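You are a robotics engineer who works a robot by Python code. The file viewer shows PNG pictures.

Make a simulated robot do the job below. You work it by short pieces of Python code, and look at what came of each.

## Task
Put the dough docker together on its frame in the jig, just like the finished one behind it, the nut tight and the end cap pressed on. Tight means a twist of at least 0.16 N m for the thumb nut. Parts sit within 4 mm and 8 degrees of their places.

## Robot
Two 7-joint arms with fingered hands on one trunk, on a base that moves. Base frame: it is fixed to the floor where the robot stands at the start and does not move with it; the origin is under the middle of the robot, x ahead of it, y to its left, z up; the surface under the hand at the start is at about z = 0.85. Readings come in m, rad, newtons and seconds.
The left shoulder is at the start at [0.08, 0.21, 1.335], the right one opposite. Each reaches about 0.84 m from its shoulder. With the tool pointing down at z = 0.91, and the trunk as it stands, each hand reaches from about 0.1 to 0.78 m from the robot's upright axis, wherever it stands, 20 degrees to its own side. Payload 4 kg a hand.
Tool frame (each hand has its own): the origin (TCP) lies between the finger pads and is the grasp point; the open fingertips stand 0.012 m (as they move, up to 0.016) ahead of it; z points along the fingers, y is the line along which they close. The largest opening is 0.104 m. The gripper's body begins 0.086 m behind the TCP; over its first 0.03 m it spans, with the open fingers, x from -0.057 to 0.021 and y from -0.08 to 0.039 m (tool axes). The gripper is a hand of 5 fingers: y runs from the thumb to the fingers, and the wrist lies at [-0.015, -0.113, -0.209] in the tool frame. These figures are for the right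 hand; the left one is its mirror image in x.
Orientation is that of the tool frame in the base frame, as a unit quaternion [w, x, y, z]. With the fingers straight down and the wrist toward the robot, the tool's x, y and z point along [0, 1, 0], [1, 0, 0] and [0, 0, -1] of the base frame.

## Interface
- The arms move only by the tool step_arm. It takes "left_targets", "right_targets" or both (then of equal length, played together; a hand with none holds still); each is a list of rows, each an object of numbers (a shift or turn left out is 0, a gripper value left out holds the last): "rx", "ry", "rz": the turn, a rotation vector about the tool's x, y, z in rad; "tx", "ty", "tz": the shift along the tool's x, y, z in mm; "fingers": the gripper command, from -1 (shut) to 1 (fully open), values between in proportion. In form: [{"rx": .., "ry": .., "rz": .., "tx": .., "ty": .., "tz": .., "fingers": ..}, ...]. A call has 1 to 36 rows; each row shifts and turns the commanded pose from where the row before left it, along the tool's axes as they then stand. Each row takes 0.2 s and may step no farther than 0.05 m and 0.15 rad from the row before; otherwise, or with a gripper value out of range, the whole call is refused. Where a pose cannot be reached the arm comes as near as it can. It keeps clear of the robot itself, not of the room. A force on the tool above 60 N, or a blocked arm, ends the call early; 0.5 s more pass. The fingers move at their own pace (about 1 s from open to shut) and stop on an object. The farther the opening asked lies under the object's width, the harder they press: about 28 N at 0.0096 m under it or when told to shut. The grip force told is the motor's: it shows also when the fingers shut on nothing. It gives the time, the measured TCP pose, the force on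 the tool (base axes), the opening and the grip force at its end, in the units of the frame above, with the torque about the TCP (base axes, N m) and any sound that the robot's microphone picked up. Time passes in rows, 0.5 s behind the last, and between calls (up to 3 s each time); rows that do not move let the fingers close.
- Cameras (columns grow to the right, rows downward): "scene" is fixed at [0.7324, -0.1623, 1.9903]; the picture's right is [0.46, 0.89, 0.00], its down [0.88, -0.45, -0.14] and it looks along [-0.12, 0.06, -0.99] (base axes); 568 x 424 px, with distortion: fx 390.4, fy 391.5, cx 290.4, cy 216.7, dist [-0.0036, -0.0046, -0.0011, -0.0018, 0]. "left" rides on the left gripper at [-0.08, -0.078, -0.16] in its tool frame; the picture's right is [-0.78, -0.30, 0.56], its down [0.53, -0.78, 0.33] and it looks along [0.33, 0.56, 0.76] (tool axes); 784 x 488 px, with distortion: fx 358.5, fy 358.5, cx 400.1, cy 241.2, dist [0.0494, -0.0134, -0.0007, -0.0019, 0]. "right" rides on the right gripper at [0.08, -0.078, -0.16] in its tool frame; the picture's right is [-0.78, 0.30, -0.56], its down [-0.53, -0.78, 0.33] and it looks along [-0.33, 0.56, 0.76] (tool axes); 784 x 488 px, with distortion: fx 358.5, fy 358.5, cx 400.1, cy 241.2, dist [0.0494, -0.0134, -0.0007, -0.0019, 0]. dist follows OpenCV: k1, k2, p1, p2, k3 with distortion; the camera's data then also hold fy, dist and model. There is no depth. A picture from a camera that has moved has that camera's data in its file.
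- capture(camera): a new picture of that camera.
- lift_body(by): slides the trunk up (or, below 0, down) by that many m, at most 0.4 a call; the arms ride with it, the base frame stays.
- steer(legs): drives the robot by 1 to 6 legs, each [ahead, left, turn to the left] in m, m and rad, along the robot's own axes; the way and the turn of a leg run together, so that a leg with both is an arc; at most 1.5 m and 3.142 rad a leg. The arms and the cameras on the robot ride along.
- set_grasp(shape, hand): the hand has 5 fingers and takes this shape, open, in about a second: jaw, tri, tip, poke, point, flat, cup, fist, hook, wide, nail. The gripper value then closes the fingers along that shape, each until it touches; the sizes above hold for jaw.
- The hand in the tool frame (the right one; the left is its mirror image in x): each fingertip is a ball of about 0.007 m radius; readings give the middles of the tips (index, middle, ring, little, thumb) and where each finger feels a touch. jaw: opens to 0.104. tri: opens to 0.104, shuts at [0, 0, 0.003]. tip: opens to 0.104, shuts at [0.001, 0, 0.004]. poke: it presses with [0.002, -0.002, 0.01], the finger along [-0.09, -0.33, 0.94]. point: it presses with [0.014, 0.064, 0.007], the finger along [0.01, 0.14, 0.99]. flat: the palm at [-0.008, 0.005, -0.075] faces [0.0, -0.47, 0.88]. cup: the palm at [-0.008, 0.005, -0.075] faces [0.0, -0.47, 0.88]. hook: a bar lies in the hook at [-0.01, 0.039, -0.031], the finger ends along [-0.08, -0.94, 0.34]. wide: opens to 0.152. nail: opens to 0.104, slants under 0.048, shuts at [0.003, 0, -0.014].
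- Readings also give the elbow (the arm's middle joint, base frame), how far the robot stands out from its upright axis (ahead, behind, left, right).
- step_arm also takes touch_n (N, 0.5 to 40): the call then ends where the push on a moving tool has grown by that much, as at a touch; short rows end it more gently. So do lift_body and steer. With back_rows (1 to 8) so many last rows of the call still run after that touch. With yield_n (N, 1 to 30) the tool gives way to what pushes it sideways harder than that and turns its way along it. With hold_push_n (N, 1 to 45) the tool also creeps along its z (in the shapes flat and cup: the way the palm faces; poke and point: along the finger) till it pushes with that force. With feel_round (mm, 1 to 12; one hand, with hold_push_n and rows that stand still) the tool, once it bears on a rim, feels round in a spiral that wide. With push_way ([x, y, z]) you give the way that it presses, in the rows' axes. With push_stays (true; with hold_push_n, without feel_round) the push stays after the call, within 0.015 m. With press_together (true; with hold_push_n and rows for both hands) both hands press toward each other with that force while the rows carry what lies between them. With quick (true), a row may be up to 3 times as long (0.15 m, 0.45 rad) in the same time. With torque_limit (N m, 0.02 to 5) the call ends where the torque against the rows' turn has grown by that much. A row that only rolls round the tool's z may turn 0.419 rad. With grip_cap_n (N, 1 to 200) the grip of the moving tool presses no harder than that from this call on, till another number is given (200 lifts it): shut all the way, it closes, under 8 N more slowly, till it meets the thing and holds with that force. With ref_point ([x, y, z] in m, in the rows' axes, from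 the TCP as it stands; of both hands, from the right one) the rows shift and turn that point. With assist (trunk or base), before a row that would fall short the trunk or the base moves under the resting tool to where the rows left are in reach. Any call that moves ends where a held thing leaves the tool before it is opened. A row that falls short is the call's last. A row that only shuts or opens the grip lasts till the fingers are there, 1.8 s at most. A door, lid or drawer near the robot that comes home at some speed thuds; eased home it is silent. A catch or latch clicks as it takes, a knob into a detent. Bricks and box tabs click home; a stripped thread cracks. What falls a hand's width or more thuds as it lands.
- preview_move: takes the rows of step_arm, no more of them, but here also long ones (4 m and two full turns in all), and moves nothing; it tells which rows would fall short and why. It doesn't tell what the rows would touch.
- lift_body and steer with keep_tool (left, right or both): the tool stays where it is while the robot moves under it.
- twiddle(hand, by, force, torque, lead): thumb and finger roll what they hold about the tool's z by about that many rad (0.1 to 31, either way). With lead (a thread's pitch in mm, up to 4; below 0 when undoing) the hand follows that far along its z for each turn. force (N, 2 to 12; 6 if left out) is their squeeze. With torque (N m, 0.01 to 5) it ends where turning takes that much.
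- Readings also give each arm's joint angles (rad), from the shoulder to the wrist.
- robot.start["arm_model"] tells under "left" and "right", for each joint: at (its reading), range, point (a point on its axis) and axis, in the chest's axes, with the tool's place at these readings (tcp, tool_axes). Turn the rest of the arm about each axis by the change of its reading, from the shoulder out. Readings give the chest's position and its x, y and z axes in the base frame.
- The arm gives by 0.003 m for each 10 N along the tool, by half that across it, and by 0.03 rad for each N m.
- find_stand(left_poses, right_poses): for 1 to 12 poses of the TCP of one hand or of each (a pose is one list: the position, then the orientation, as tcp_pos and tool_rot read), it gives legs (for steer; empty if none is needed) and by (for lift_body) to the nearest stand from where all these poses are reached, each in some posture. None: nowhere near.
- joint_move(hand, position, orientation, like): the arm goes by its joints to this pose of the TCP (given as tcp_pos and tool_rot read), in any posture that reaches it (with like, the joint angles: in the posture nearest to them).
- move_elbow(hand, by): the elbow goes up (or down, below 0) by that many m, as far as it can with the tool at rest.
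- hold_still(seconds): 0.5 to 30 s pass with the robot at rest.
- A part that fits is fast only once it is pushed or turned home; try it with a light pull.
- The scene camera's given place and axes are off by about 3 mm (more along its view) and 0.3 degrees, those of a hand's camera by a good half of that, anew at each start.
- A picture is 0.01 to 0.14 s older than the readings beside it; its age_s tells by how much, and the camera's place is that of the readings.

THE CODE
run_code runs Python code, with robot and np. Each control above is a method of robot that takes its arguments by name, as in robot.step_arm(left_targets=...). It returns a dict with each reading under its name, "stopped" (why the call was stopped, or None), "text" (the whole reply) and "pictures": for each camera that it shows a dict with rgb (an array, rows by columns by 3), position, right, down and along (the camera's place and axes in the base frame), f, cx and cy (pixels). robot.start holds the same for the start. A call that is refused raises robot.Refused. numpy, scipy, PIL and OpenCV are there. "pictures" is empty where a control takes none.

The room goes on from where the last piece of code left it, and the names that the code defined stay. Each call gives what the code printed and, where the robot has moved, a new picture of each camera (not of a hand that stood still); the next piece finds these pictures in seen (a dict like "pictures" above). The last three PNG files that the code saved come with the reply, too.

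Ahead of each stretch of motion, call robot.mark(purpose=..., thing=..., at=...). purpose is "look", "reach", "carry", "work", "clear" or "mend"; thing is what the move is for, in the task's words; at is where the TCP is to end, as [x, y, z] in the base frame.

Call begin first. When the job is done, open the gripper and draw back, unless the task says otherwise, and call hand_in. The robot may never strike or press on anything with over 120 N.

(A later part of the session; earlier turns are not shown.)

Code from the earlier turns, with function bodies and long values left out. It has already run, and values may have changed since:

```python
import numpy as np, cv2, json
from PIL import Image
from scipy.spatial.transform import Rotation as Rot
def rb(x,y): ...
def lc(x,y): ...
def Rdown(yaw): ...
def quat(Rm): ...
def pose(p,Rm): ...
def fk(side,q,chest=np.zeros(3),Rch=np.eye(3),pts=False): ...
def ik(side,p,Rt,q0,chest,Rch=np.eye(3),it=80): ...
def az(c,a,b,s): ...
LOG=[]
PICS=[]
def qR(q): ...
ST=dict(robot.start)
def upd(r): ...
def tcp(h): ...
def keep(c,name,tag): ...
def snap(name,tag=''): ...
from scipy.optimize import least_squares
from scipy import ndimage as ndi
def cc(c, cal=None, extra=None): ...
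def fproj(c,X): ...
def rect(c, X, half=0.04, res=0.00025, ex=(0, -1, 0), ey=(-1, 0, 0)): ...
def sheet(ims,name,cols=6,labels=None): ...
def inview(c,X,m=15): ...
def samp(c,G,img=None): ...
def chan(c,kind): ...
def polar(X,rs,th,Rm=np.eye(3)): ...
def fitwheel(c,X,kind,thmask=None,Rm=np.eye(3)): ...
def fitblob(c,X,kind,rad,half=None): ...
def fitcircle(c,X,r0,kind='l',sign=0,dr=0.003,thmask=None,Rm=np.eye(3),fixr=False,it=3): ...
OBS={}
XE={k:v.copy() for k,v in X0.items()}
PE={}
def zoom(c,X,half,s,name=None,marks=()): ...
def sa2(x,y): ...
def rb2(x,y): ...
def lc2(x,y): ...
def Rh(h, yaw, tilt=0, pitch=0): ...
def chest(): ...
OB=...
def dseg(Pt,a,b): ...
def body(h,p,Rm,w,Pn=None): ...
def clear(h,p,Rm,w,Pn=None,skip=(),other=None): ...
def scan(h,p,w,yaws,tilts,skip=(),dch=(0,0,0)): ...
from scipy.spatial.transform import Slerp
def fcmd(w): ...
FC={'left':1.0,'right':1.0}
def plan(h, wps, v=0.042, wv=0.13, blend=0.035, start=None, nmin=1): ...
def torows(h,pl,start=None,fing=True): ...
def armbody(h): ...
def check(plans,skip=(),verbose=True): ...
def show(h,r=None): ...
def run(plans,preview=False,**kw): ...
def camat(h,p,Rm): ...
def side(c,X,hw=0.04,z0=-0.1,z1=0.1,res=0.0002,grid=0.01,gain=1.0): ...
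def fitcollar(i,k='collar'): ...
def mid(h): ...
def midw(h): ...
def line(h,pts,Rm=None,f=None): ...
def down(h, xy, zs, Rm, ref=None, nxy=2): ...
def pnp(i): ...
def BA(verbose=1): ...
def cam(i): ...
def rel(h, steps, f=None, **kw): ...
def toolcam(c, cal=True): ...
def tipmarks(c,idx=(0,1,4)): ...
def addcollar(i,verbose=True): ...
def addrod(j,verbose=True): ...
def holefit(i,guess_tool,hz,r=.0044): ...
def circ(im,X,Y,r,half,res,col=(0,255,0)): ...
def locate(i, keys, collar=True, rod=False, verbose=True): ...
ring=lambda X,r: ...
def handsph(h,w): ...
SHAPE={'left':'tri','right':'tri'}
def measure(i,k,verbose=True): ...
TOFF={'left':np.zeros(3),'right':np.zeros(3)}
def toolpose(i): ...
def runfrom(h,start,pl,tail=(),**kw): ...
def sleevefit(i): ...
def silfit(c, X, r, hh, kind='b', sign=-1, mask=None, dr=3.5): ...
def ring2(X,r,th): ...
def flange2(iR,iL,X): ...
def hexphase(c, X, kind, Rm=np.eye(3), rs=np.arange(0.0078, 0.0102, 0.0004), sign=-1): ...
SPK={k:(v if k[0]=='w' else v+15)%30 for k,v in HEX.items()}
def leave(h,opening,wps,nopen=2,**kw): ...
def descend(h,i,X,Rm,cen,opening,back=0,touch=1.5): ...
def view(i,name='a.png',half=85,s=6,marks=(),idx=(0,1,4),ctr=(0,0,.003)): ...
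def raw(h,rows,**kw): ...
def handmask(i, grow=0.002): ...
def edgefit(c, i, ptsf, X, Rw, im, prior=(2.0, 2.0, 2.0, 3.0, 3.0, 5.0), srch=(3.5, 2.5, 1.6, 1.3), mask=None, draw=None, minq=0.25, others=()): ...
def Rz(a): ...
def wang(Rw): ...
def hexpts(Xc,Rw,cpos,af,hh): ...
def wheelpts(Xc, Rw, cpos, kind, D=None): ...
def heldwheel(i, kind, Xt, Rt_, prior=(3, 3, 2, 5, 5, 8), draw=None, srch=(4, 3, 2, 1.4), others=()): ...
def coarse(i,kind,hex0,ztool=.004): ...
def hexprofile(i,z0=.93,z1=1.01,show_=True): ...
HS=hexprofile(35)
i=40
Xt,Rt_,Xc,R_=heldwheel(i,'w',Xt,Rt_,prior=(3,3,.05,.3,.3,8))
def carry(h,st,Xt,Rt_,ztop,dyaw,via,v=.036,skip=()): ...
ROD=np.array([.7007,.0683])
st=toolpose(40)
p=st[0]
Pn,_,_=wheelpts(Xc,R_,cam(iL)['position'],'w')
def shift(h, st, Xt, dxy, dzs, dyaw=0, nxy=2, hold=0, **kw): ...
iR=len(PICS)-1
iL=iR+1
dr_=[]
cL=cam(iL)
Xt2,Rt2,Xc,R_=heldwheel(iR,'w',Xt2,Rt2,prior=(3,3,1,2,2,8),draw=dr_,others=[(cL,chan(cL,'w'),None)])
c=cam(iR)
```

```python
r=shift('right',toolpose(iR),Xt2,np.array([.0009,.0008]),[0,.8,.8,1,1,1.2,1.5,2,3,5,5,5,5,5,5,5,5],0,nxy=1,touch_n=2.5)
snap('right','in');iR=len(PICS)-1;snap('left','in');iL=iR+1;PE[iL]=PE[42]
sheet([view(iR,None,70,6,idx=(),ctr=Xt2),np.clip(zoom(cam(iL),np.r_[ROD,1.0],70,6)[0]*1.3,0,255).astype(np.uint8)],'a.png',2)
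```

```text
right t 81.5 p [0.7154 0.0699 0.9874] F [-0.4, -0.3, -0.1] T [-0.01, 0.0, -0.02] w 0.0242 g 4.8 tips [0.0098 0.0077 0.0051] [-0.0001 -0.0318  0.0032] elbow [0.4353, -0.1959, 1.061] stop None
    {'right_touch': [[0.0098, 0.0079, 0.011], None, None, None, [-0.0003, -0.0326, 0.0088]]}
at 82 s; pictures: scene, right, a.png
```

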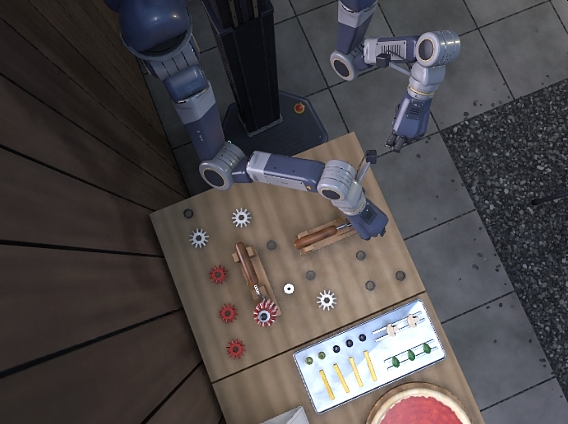

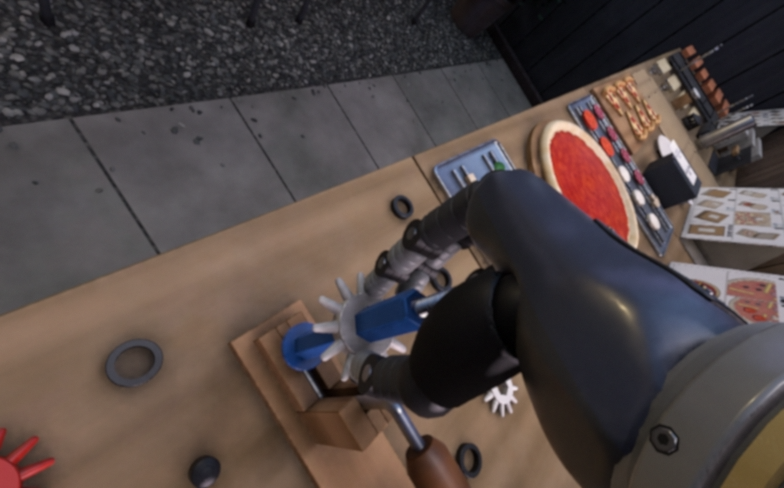

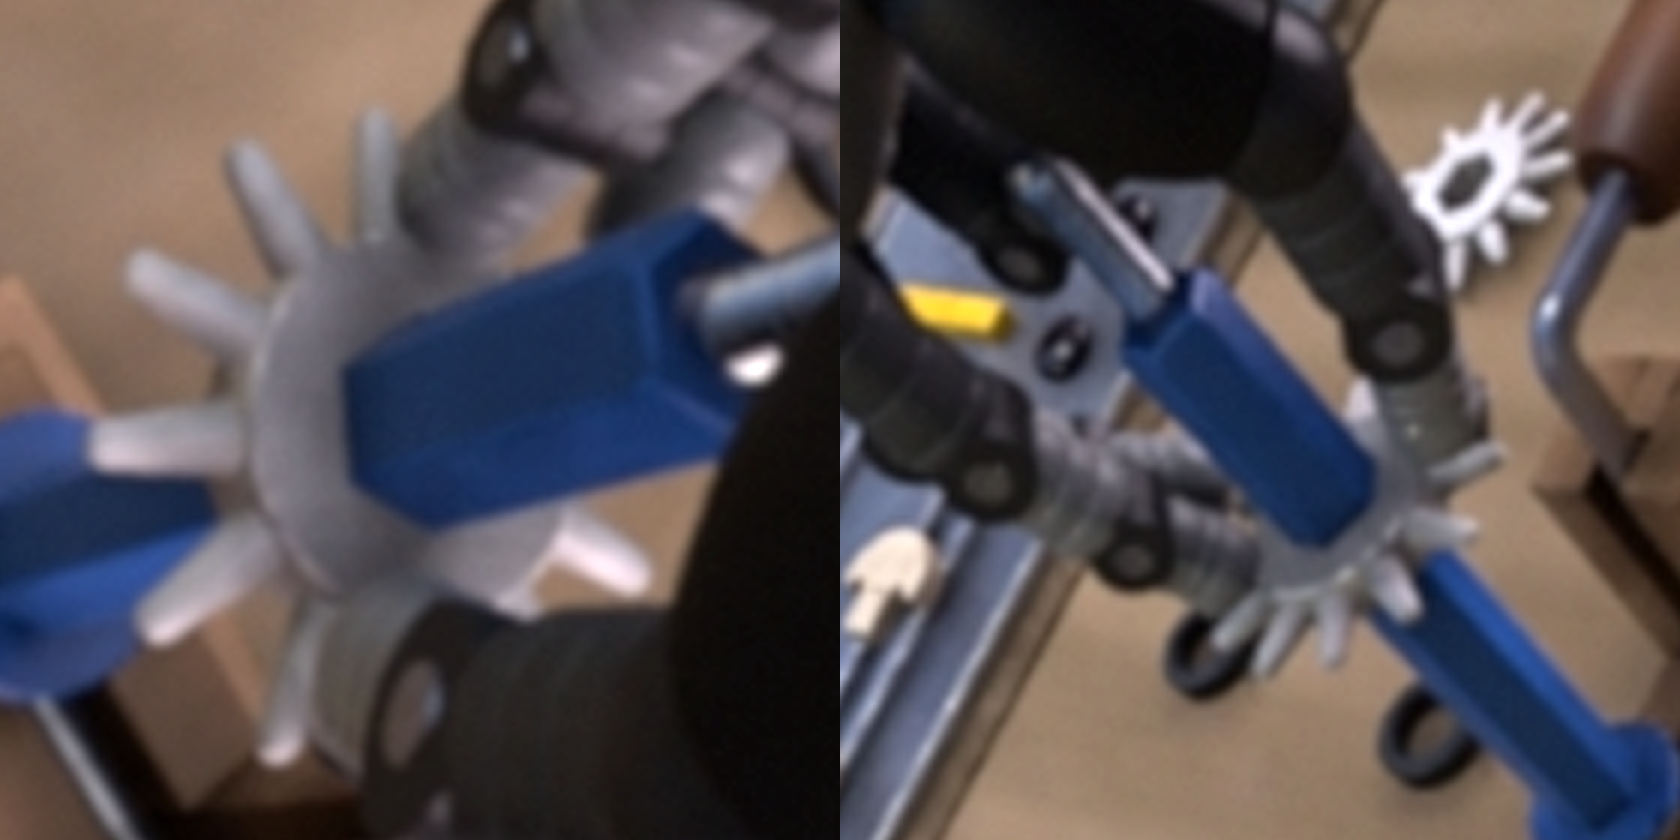

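```python
robot.mark(purpose='clear',thing='first white wheel',at=[.715,.07,1.09])
r=raw('right',[dict(fingers=fcmd(.075))])
snap('left','rel');iL=len(PICS)-1;PE[iL]=PE[42]
def stackview(i,name='a.png',z0=.87,z1=1.06,gain=1.4):
    im=side(cam(i),np.r_[ROD,(z0+z1)/2],.045,-(z1-z0)/2,(z1-z0)/2,.0002,.01,gain)
    if name:Image.fromarray(im).save(name)
    return im
stackview(iL)
c=cam(iL);X=np.r_[ROD,.9015];Xc,R_,info=edgefit(c,iL,lambda X,R,cp:wheelpts(X,R,cp,'w'),X,Rz(HS),chan(c,'w'),prior=(.3,.3,4,.5,.5,5));print(Xc,wang(R_),info)
```

```text
right t 83.2 p [0.7151 0.0701 0.9877] F [-0.2, -0.6, 0.7] T [0.01, 0.0, -0.01] w 0.0773 g 0.0 tips [0.0092 0.0449 0.004 ] [-0.0005 -0.0459  0.0023] elbow [0.4353, -0.1959, 1.061] stop None
[0.7008 0.0685 0.903 ] (np.float64(56.06002275264418), array([-0.4, -0.1])) {'n': [86], 'med': 0.24, 'sd': array([0.3 , 0.19, 0.38, 0.44, 0.5 , 0.36]), 'dil': array([0.08]), 'bias': {0: 0.07, 1: -0.04, 2: -0.07}}
at 83 s; pictures: scene, right, a.png
```

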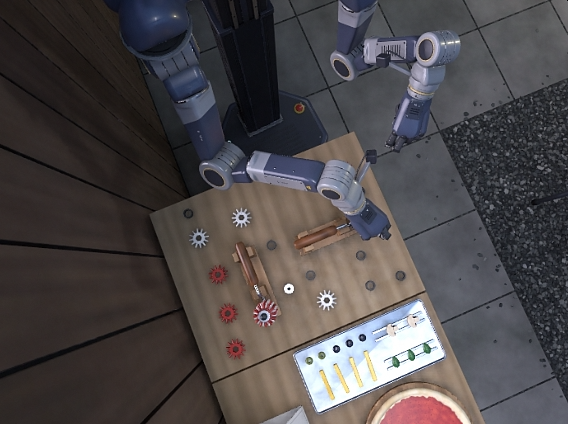

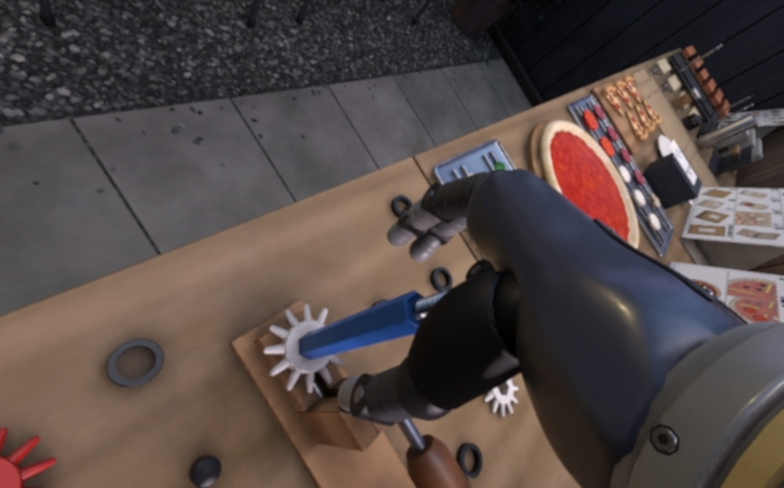

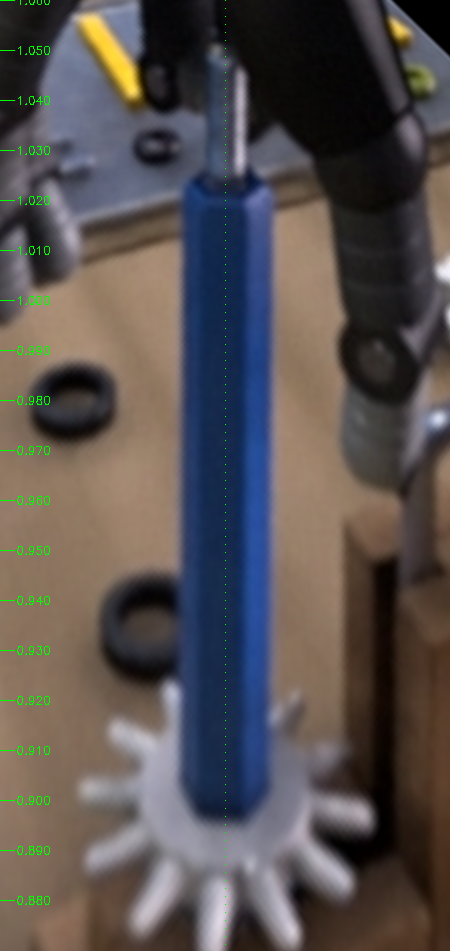

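```python
STACK=0.903
def setstack(z):
    global STACK;STACK=z;OB['stack']=(np.r_[ROD,.9],np.r_[ROD,max(.9,z-.03)],.03)
setstack(.903)
CEN={'ring':np.array([0,.001,.004]),'right':np.array([.0036,0,.004]),'left':np.array([-.0036,0,.004])}
def prepose(h,k,yaw,z=.892,tilt=0):
    Rm=Rh(h,yaw,tilt,-.8);cen=CEN[h] if k[1]=='_' else CEN['ring'];return np.r_[XE[k][:2],z]-Rm@cen,Rm,cen
def pad(pl,h,n):
    p,Rm=tcp(h);return [(p,Rm,FC[h])]*n+pl
pR,RR=tcp('right');preR,RPR,cenR=prepose('right','r_b',SPK['r_b']-60+7.2,.90)
plR=plan('right',[(pR+[0,0,.11],RR,None),((.66,-.12,1.11),Rh('right',5),None),(preR+[-.01,.02,.18],RPR,None),(preR,RPR,.076)],blend=.03)
preL,RPL,cenL=prepose('left','s4',-15)
plL=pad(plan('left',[(preL+[-.02,.03,.07],RPL,None),(preL,RPL,.046)],v=.03),'left',6)
pl={'left':plL,'right':plR};check(pl,skip=('rod','core'));check({'right':plR[3:]});check({'left':plL[8:]},)
```

```text
clearance {'left': (np.float64(0.021), 'stack', 'hand', 13), 'right': (np.float64(0.04), 'mpost', 'hand', 18)} ik 0.0002 rows 19
clearance {'right': (np.float64(0.04), 'mpost', 'hand', 15)} ik 0.0 rows 16
clearance {'left': (np.float64(0.021), 'stack', 'hand', 5)} ik 0.0002 rows 6
at 83 s; pictures: none, as the robot has not moved
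```

```python
robot.mark(purpose='reach',thing='first spacer ring',at=[float(preL[0]),float(preL[1]),.863])
r=run(pl)
snap('left','pre');i=len(PICS)-1;locate(i,['s4','s5','s7','cap'],collar=False);view(i,half=100,s=5,ctr=(0,0,.02))
```

```text
left t 88.1 p [0.6256 0.1247 0.8937] F [-0.5, -1.0, 0.5] T [0.05, -0.01, 0.02] w 0.0451 g 0.2 tips [-0.0083  0.03    0.0044] [-0.0002 -0.0306  0.0029] elbow [0.2426, 0.2407, 0.9966] stop None
   off [-0.3 -1.  -2.3] mm [ 0.1  -0.03 -0.11] deg
right t 88.1 p [ 0.6555 -0.3591  0.9036] F [0.4, -0.5, 0.0] T [0.04, 0.01, -0.01] w 0.0777 g 0.1 tips [0.0092 0.0449 0.004 ] [-0.0005 -0.0459  0.0023] elbow [0.2797, -0.2251, 0.9989] stop None
   off [ 2.9  0.1 -0.4] mm [ 0.08 -0.14  0.08] deg
    {"left joints allow a turn about the tool's z of": [3.491, -3.316], "right joints allow a turn about the tool's z of": [2.967, -3.316]}
pic 48 pe [ 0.2 -0.1  0.   0.  -0.7  0.4] {'s4': 0.08, 's5': 18.23, 's7': 0.34, 'cap': 0.2}
at 88 s; pictures: scene, right, left, a.png
```

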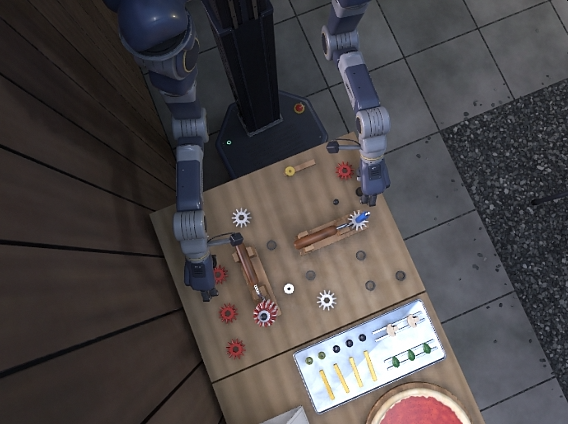

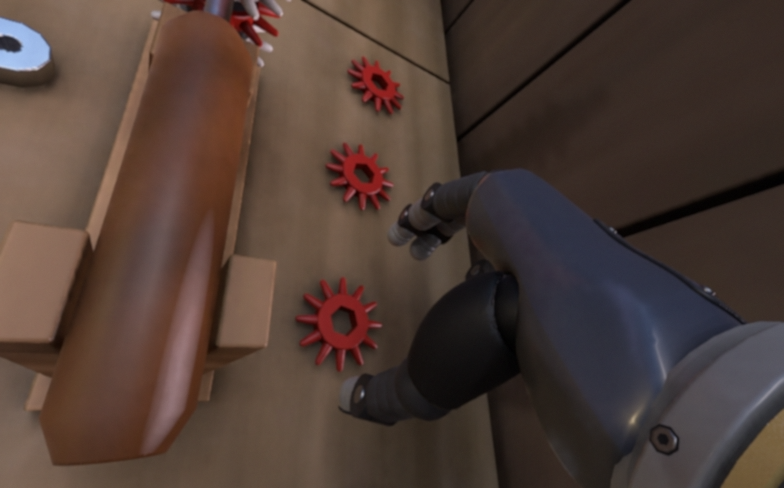

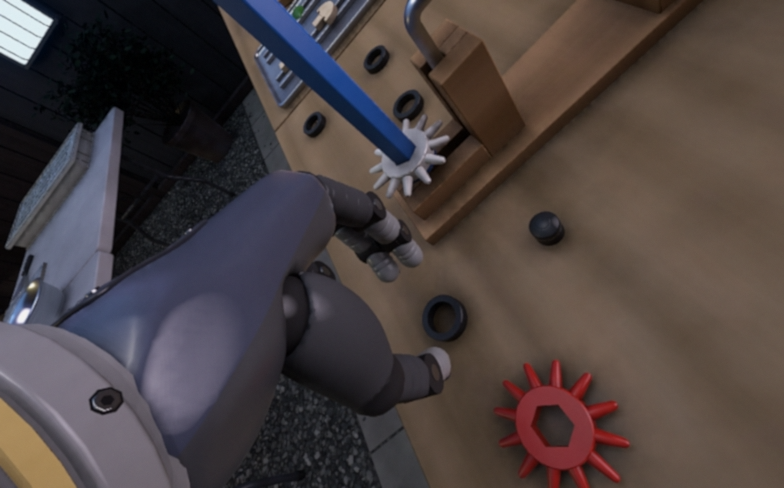

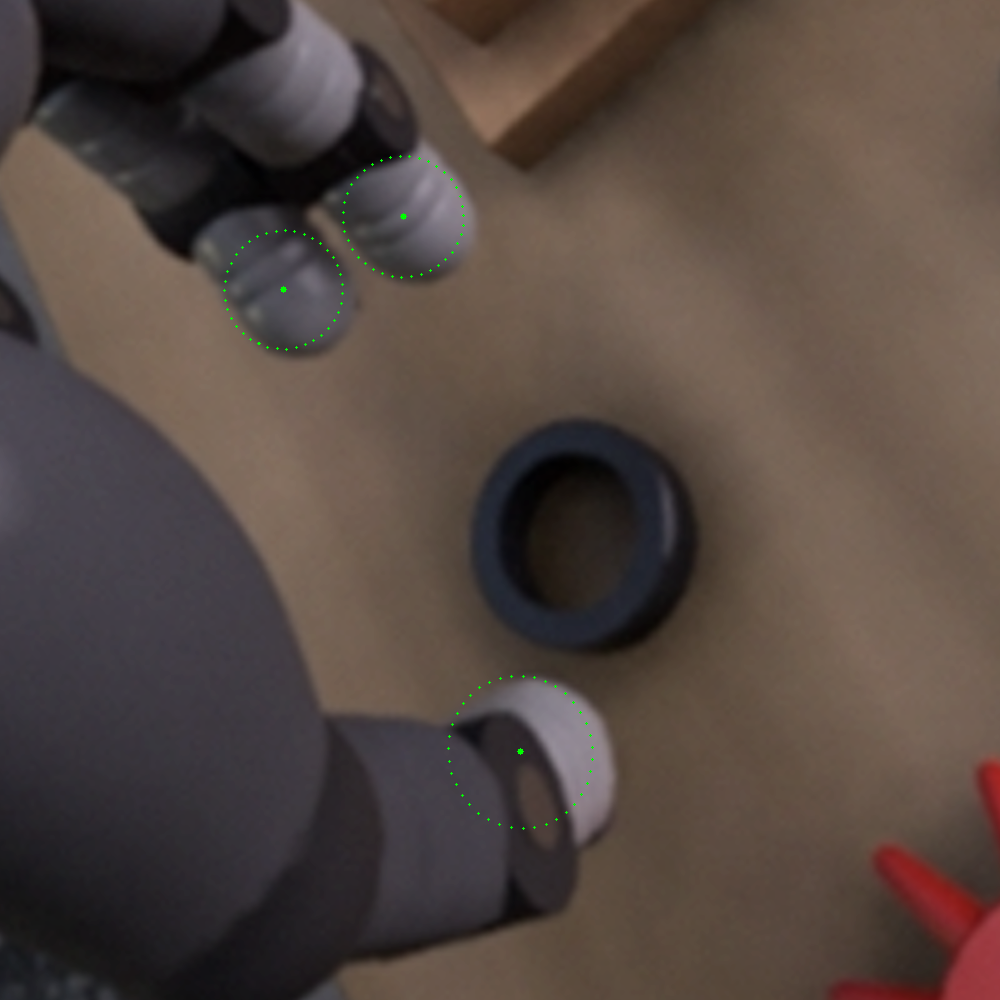

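```python
TOFF['left']=np.array([.0012,.0008,0])
RD=dict(ro=.0138,ri=.0098,h=.009)
def ringpts(Xc,Rw,cpos,D=None,n=48):
    # Xc: middle of the top face; outline of a dark ring, normals pointing out of the material
    D=D or RD;Pn=[];Nn=[];ty=[];v=Xc-cpos;vh=v-Rw[:,2]*(v@Rw[:,2]);k=np.linalg.norm(vh)/abs(v@Rw[:,2]);vh/=np.linalg.norm(vh)
    for a in np.linspace(0,2*np.pi,n,endpoint=False):
        u=Rw@[np.cos(a),np.sin(a),0];c_=u@vh
        Pn.append(Xc+u*D['ro']-Rw[:,2]*D['h']*(c_<0));Nn.append(u);ty.append(0 if c_>=0 else 1)
        if abs(c_)>D['h']*k/2/D['ri']+.12:Pn.append(Xc+u*D['ri']-Rw[:,2]*D['h']*(c_>0));Nn.append(-u);ty.append(3 if c_>0 else 2)
    return np.array(Pn),np.array(Nn),np.array(ty)
def ringim(c):
    f=c['rgb'].astype(np.float32);return -f[...,0]
dr_=[]
for j in(48,43,41):
    c=cam(j);X=np.r_[XE['s4'][:2],.859];Xc,R_,info=edgefit(c,j,ringpts,X,np.eye(3),ringim(c),prior=(2,2,.02,.02,.02,.02),mask=handmask(j),draw=dr_,minq=.15);print(j,(Xc-X)*1e3,info)
r=descend('left',48,XE['s4'],RPL,CEN['ring'],.046,back=1.3)
def close(h,cap,n=2,pre=None):
    free=not any(t is not None for t in (LOG[-1].get(h+'_touch') or []))
    rows=([] if free else [dict(tz=-.7)])+(pre or [])+[dict(fingers=-1)]+[{}]*n
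    r=raw(h,rows,grip_cap_n=cap)
    for _ in range(3):
        if ST[h+'_grip_force']>.7*cap:break
        r=raw(h,[{}])
    print(ST[h+'_fingertips'][:2],ST[h+'_fingertips'][4]);return r
r=close('left',4)
snap('left','grip');i=len(PICS)-1;sheet([dr_[0],view(i,None,70,6)],'a.png',2)
```

```text
48 [-0.5082 -0.5271 -0.001 ] {'n': [74], 'med': 0.17, 'sd': array([0.05, 0.06, 0.02, 0.02, 0.02, 0.02]), 'dil': array([-0.46]), 'bias': {0: 0.04, 1: 0.13, 2: -0.06, 3: -0.07}}
43 [-0.2582 -0.4067 -0.0008] {'n': [71], 'med': 0.17, 'sd': array([0.04, 0.07, 0.02, 0.02, 0.02, 0.02]), 'dil': array([0.54]), 'bias': {0: 0.07, 1: 0.21, 2: 0.07, 3: -0.17}}
41 [-0.281  -0.392  -0.0006] {'n': [64], 'med': 0.23, 'sd': array([0.06, 0.09, 0.02, 0.02, 0.02, 0.02]), 'dil': array([0.57]), 'bias': {0: -0.03, 1: 0.36, 2: 0.84, 3: -0.43}}
left t 91.1 p [0.6257 0.1279 0.8616] F [-0.8, 0.8, -0.6] T [-0.01, 0.02, 0.0] w 0.0453 g 0.1 tips [-0.0083  0.03    0.0044] [-0.0002 -0.0306  0.0029] elbow [0.2344, 0.2415, 0.9942] stop None
    {'a touch in row 10; it went on from row 14': ''}
left t 92.9 p [0.6259 0.1269 0.8638] F [-0.6, 0.1, 3.0] T [-0.01, 0.04, 0.02] w 0.0179 g 3.0 tips [-0.0093  0.0139  0.0052] [ 0.0004 -0.0228  0.0031] elbow [0.2344, 0.2415, 0.9942] stop None
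    {'left_touch': [[-0.0062, 0.0099, 0.0058], [0.0056, 0.0098, 0.0059], None, None, [-0.0005, -0.0158, 0.0053]]}
[[-0.0093, 0.0139, 0.0052], [0.0076, 0.0154, 0.0033]] [0.0004, -0.0228, 0.0031]
at 93 s; pictures: scene, left, a.png
```

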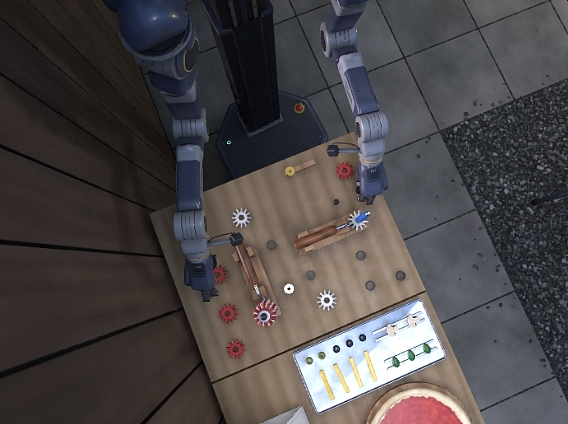

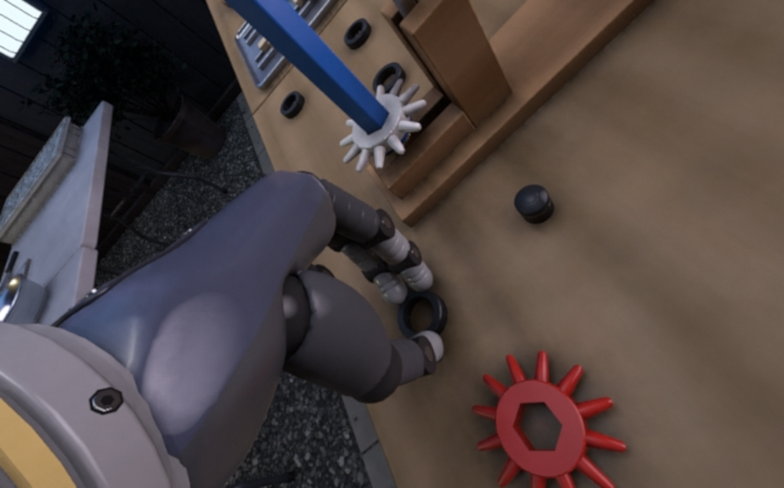

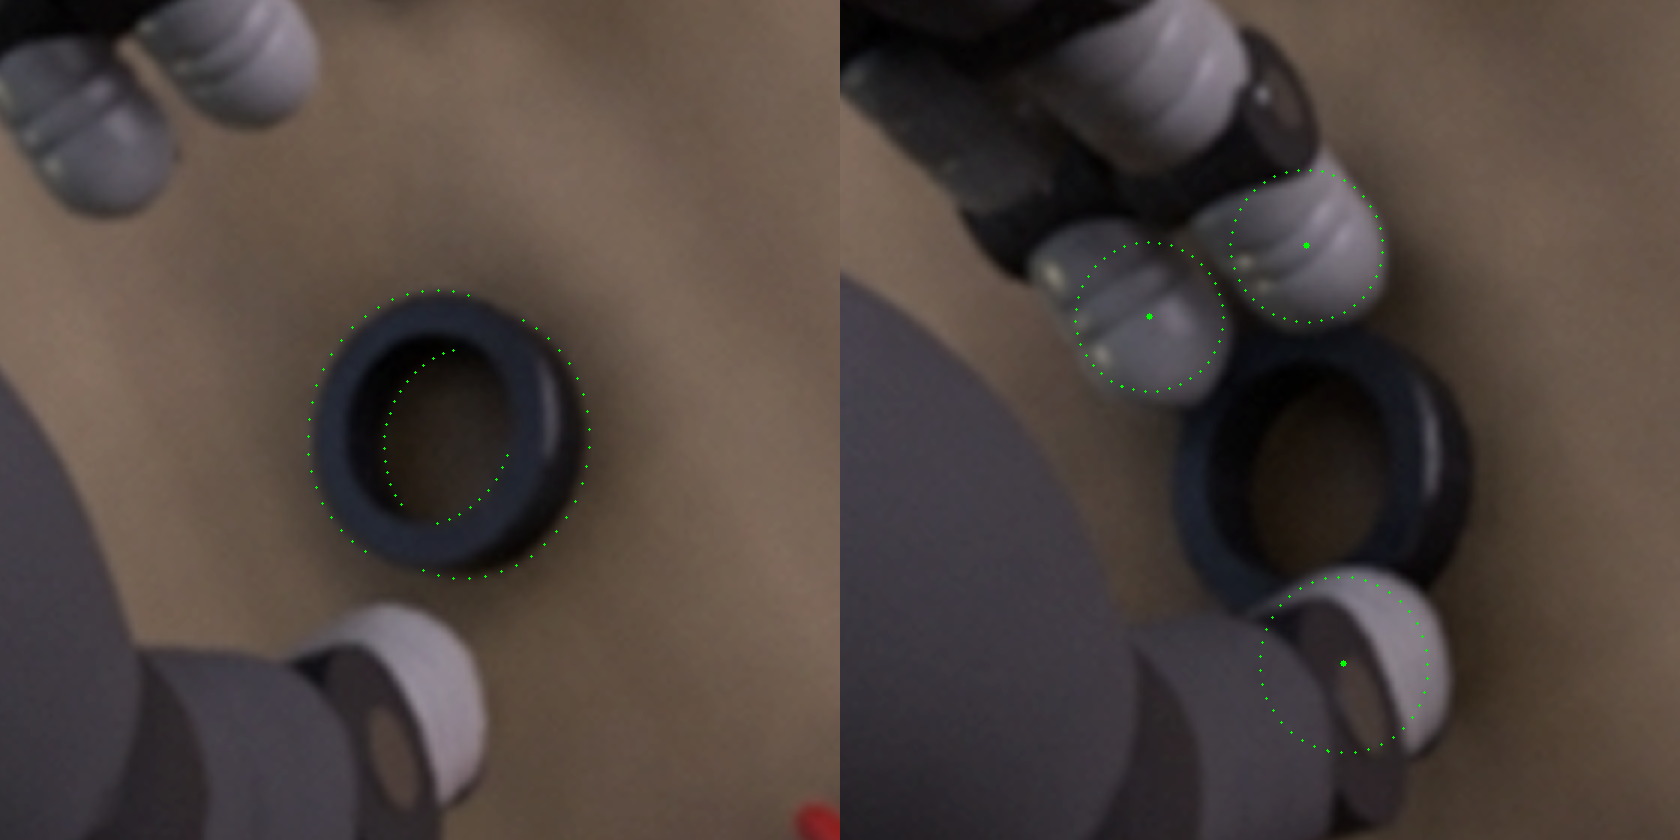

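```python
RD.update(ro=.0136,h=.0085)
def heldring(i,Xt,Rt_,prior=(3,3,.1,1,1,.01),draw=None,srch=(5,3.5,2.2,1.5),others=()):
    p,Rm=toolpose(i);c=cam(i);Xc,R_,info=edgefit(c,i,ringpts,p+Rm@Xt,Rm@Rt_,ringim(c),prior=prior,mask=handmask(i),draw=draw,srch=srch,others=others,minq=.15)
    print('ring',Xc,'tilt',wang(R_)[1],info);return Rm.T@(Xc-p),Rm.T@R_,Xc,R_
def tipcentre(h,R=.0195):
    tp=np.array(ST[h+'_fingertips'])[[0,1,4]];o=least_squares(lambda c:np.linalg.norm(tp[:,:2]-c[:2],axis=1)-c[2],[0,0,R]);return o.x
i=len(PICS)-1;locate(i,['cap','s7','r_a'],collar=False);p,Rm=toolpose(i);zt=(p[2]-.8585);print(tipcentre('left'),zt)
Xt=np.r_[tipcentre('left')[:2],zt];Xt,Rt_,Xc,R_=heldring(i,Xt,Rm.T,prior=(3,3,.05,.1,.1,.01));print(Xt)
robot.mark(purpose='carry',thing='first spacer ring',at=[.70,.068,.995])
r=rel('left',[(0,0,3),(0,0,5),(0,0,7)])
snap('left','lift');i=len(PICS)-1;locate(i,['cap','s7','r_a'],collar=False);dr_=[];Xt,Rt_,Xc,R_=heldring(i,Xt,Rt_,prior=(3,3,.5,3,3,.01),draw=dr_);print(Xt);sheet(dr_,'a.png')
```

```text
pic 49 pe [-0.2  0.   0.9 -0.5  0.4 -1. ] {'cap': 0.25, 's7': 0.06, 'r_a': 0.13}
[ 0.0007 -0.0031  0.0197] 0.005316214617601123
ring [0.6223 0.1273 0.8585] tilt [0. 0.] {'n': [52], 'med': 0.21, 'sd': array([0.08, 0.06, 0.05, 0.1 , 0.11, 0.01]), 'dil': array([-0.18]), 'bias': {0: 0.26, 1: -0.0, 2: -0.18, 3: 0.07}}
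[ 0.0007 -0.0034  0.0053]
left t 94.1 p [0.6268 0.1282 0.8788] F [-0.1, -0.2, 0.1] T [0.01, 0.0, -0.01] w 0.0164 g 2.8 tips [-0.0093  0.011   0.0045] [ 0.0001 -0.0187  0.0034] elbow [0.2377, 0.2402, 0.9921] stop None
    {'left_touch': [[-0.0062, 0.0118, 0.0118], [0.0048, 0.0123, 0.0113], None, None, [-0.001, -0.0132, 0.005]]}
pic 50 pe [ 0.2  0.1 -0.   0.3 -0.  -0.1] {'cap': 0.35, 's7': 0.08, 'r_a': 0.12}
ring [0.6243 0.1259 0.8738] tilt [12.1 -7.9] {'n': [51], 'med': 0.14, 'sd': array([0.26, 0.15, 0.47, 0.59, 0.49, 0.01]), 'dil': array([-0.65]), 'bias': {0: 0.05, 1: -0.05, 2: -0.04, 3: 0.0}}
[-0.001  -0.0013  0.0054]
at 94 s; pictures: scene, left, a.png
```

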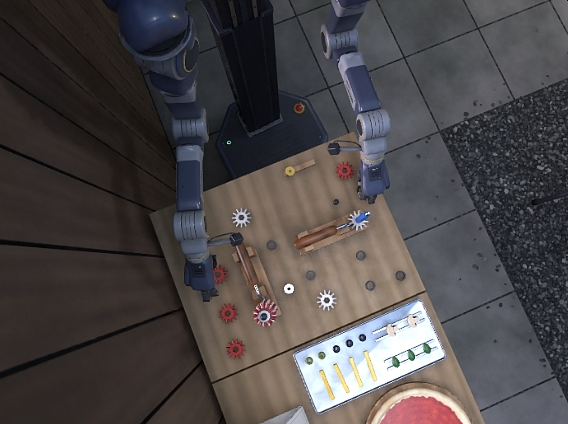

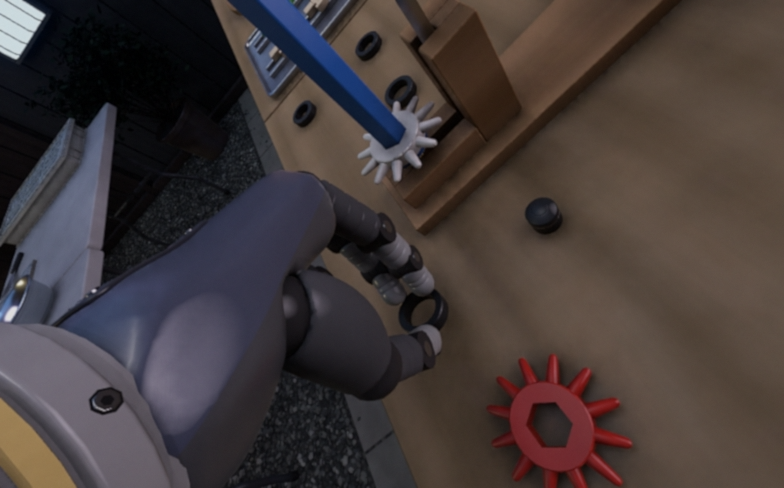

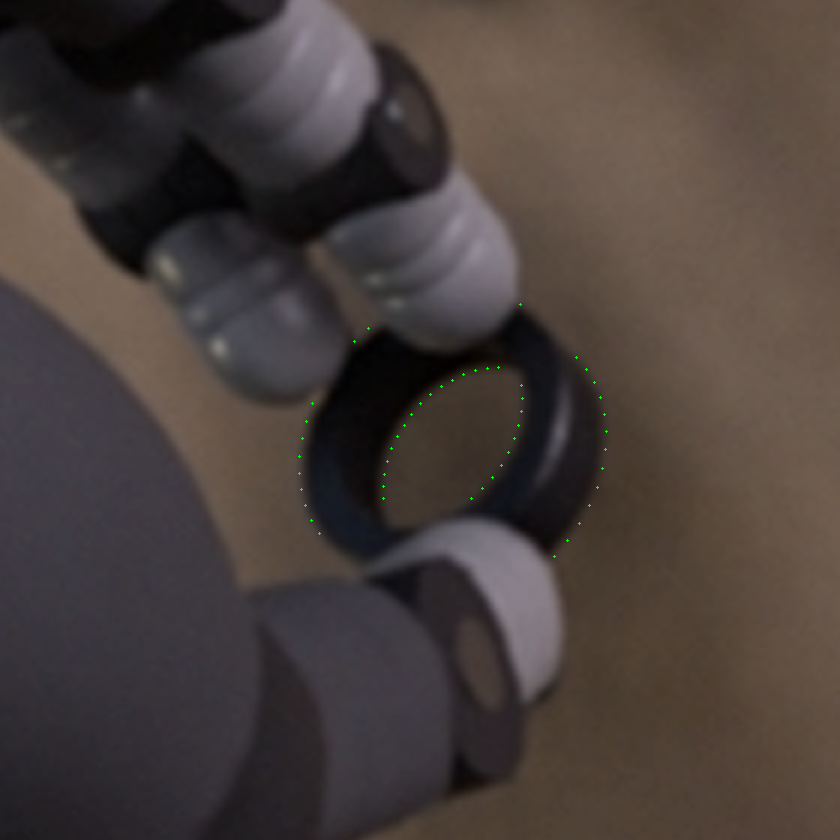

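```python
robot.mark(purpose='mend',thing='first spacer ring',at=[.626,.127,.863])
r=rel('left',[(0,0,-5),(0,0,-4),(0,0,-2.5),(0,0,-1.5),(0,0,-1),(0,0,-1)],touch_n=1.5)
r=rel('left',[(0,0,0,0,fcmd(.046)),(0,0,0),(0,0,8),(0,0,12),(0,0,6)])
r=upd(robot.set_grasp(shape='nail',hand='left'));FC['left']=1;SHAPE['left']='tip';print(ST['left_fingertips'],ST['left_width'])
snap('left','nail');i=len(PICS)-1;view(i,half=130,s=4,idx=(0,4))
```

```text
left t 95.4 p [0.6271 0.1273 0.8685] F [-0.5, -0.8, 0.3] T [0.02, 0.0, 0.02] w 0.0147 g 2.8 tips [-0.0086  0.0102  0.0041] [ 0.0016 -0.0191  0.0033] elbow [0.2349, 0.2419, 0.9935] stop stopped in row 4 (left hand): the force on the tool changed by as much as was asked; the commanded pose now lies on the row's line, as far along as the tool got
    {'left_touch': [[-0.0063, 0.0118, 0.0116], [0.0039, 0.0106, 0.0111], None, None, [0.0001, -0.0143, 0.0047]]}
left t 98.5 p [0.6276 0.1281 0.8942] F [0.9, -0.1, 0.2] T [0.03, 0.0, -0.01] w 0.0453 g 0.0 tips [-0.0085  0.0297  0.0037] [ 0.0002 -0.0312  0.0028] elbow [0.2458, 0.2425, 0.9939] stop None
[[0.0004, 0.0585, 0.0015], [0.0089, -0.0031, -0.0455], [0.024, -0.0075, -0.0547], [0.0354, -0.0077, -0.0624], [-0.0002, -0.0588, 0.0017]] 0.0919
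at 99 s; pictures: scene, left, a.png
```

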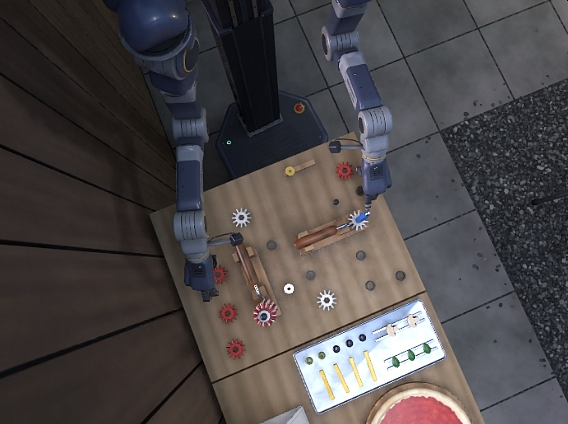

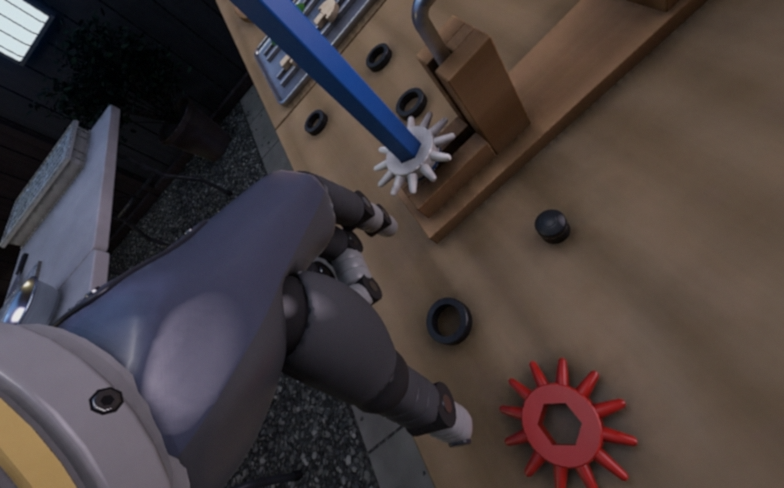

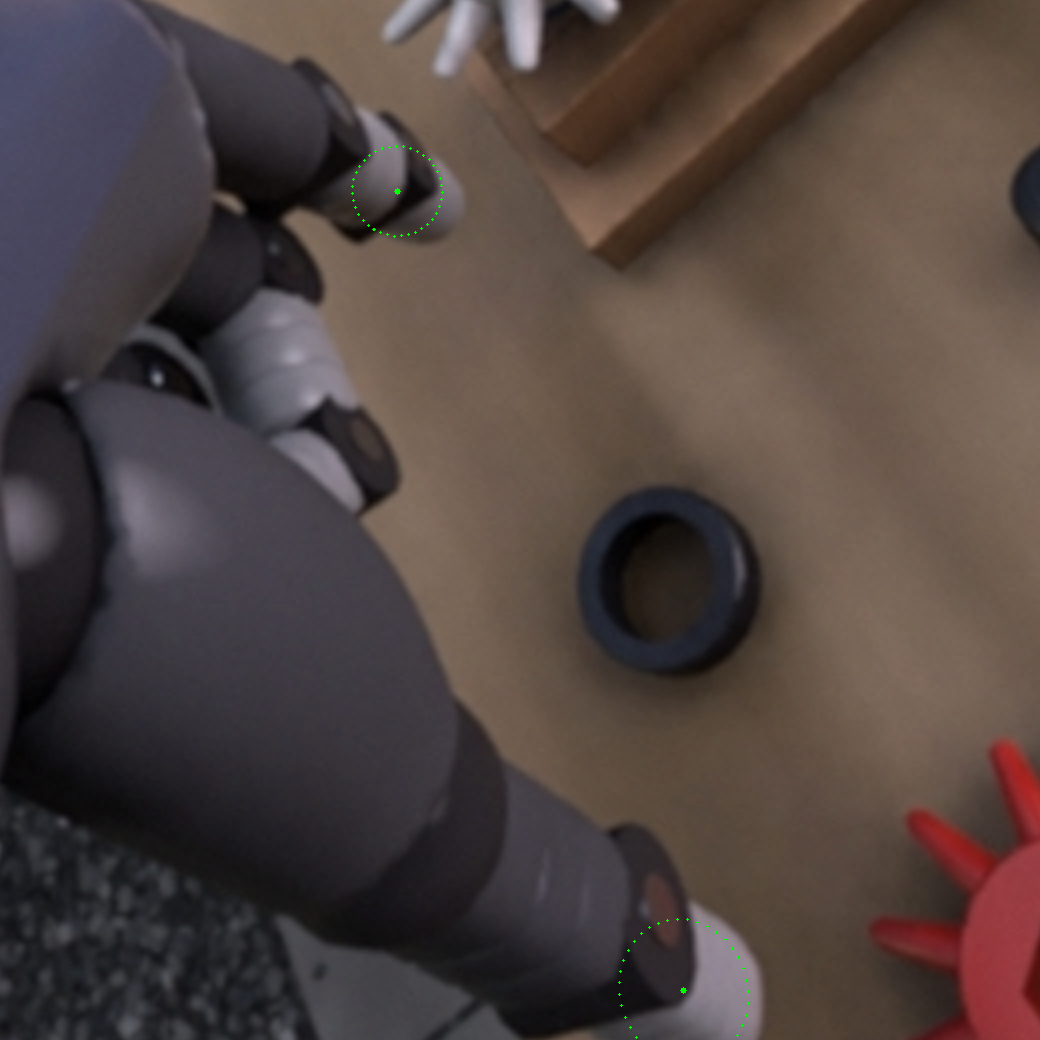

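```python
def findring(i,k):
    c=cam(i);X=np.r_[XE[k][:2],.8585];Y,_=fitblob(c,np.r_[X[:2],.854],'s',.013);X[:2]=Y[:2]
    Xc,R_,info=edgefit(c,i,ringpts,X,np.eye(3),ringim(c),prior=(3,3,.02,.02,.02,.02),mask=handmask(i),minq=.15);print(k,Xc,info['med'],info['n']);return Xc
i=len(PICS)-1;locate(i,['cap','s7','r_a'],collar=False)
for key in [k for k in OBS if k[1]=='s4' and k[0]>48]:del OBS[key]
XS=findring(i,'s4');st=toolpose(i);RN=Rh('left',-15);cen=np.array([-.002,0,0])
pl=plan('left',[(np.r_[XS[:2],.878]-RN@cen,RN,None)],v=.006,start=st);pl=[(p,R_,fcmd(.038)) for p,R_,f in pl]
r=runfrom('left',st,pl);print(ST['left_fingertips'])
snap('left','nail2');i=len(PICS)-1;view(i,half=85,s=6,idx=(0,4))
```

```text
pic 51 pe [ 0.4 -0.5  0.3 -0.3 -0.6 -0.2] {'cap': 0.12, 's7': 0.04, 'r_a': 0.07}
s4 [0.6244 0.1269 0.8585] 0.2 [74]
left t 102.9 p [0.6252 0.1297 0.8782] F [0.2, 0.8, 0.5] T [-0.01, 0.01, -0.01] w 0.0436 g 4.0 tips [-0.002   0.0234 -0.0135] [-0.0005 -0.032  -0.0106] elbow [0.2427, 0.2423, 0.9952] stop None
[[-0.002, 0.0234, -0.0135], [0.0089, -0.0035, -0.0489], [0.0257, -0.0068, -0.0578], [0.0357, -0.0083, -0.0625], [-0.0005, -0.032, -0.0106]]
at 103 s; pictures: scene, left, a.png
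```

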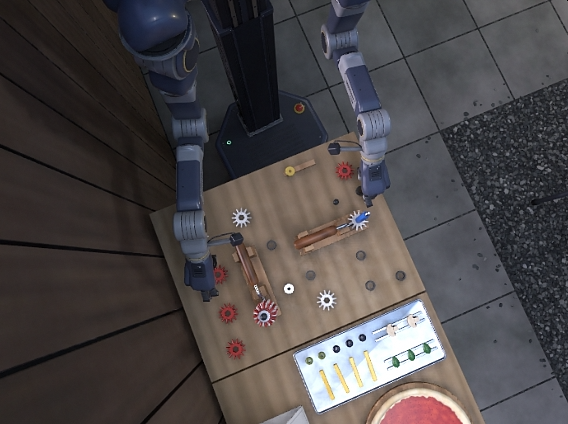

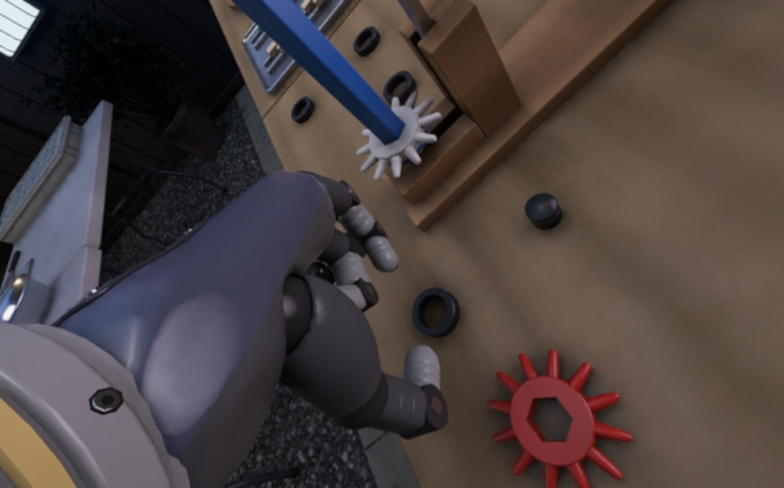

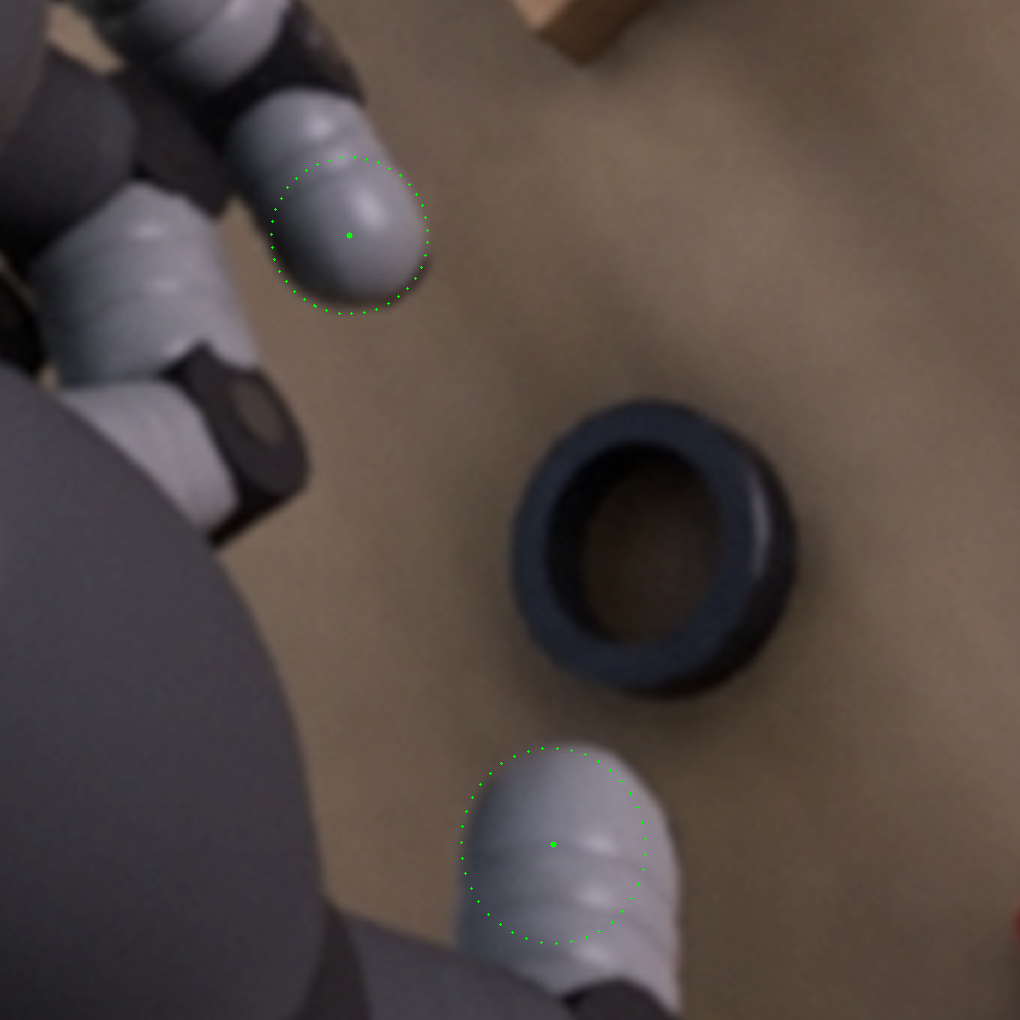

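```python
locate(i,['cap','s7','r_a'],collar=False);st=toolpose(i);RN=Rh('left',-15,9,1.0);cen=np.array([-.0015,-.004,-.0115])
m0=st[0]+st[1]@cen;print(m0);zs=list(np.arange(m0[2]-.005,.8655,-.005))+[.863,.861,.860,.859,.858,.857,.856,.855,.854,.853]
sl=Slerp([0,1],Rot.from_matrix([st[1],RN]));pl=[]
for k,z in enumerate(zs):
    a=min(1,(k+1)/4);R_=sl(a).as_matrix();pl.append((np.r_[m0[:2]*(1-a)+XS[:2]*a,z]-R_@cen,R_,fcmd(.038)))
r=runfrom('left',st,pl,touch_n=2.5,grip_cap_n=12);print(ST['left_fingertips'])
snap('left','nail3');i=len(PICS)-1;locate(i,['cap','s7','r_a'],collar=False);p,Rm=toolpose(i);tp=np.array(ST['left_fingertips'])@Rm.T+p;print(tp[[0,4]],XS,Rm.T@(XS-p));view(i,half=85,s=6,idx=(0,4))
```

```text
pic 52 pe [ 1.1  0.9 -0.8  0.4  0.1  0.1] {'cap': 0.22, 's7': 0.12, 'r_a': 0.06}
[0.6201 0.1276 0.89  ]
left t 106.4 p [0.6311 0.1282 0.8436] F [0.0, -1.2, 2.6] T [0.0, -0.06, -0.02] w 0.0378 g 0.1 tips [-0.0022  0.0266 -0.0147] [-0.0025 -0.0267 -0.0148] elbow [0.2439, 0.2402, 0.994] stop stopped in row 14 (left hand): the force on the tool changed by as much as was asked; the commanded pose now lies on the row's line, as far along as the tool got
    {'left_touch': [[-0.0013, 0.0236, -0.0077], None, None, None, None]}
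[[-0.0022, 0.0266, -0.0147], [0.0092, -0.0036, -0.0465], [0.0252, -0.0066, -0.0542], [0.0373, -0.0098, -0.0616], [-0.0025, -0.0267, -0.0148]]
pic 53 pe [ 1.  -0.6  0.5  0.3 -0.1  1.2] {'cap': 0.11, 's7': 0.1, 'r_a': 0.05}
[[0.6547 0.1193 0.8575]
 [0.6032 0.133  0.8587]] [0.6244 0.1269 0.8585] [-0.0028 -0.0047 -0.015 ]
at 106 s; pictures: scene, left, a.png
```

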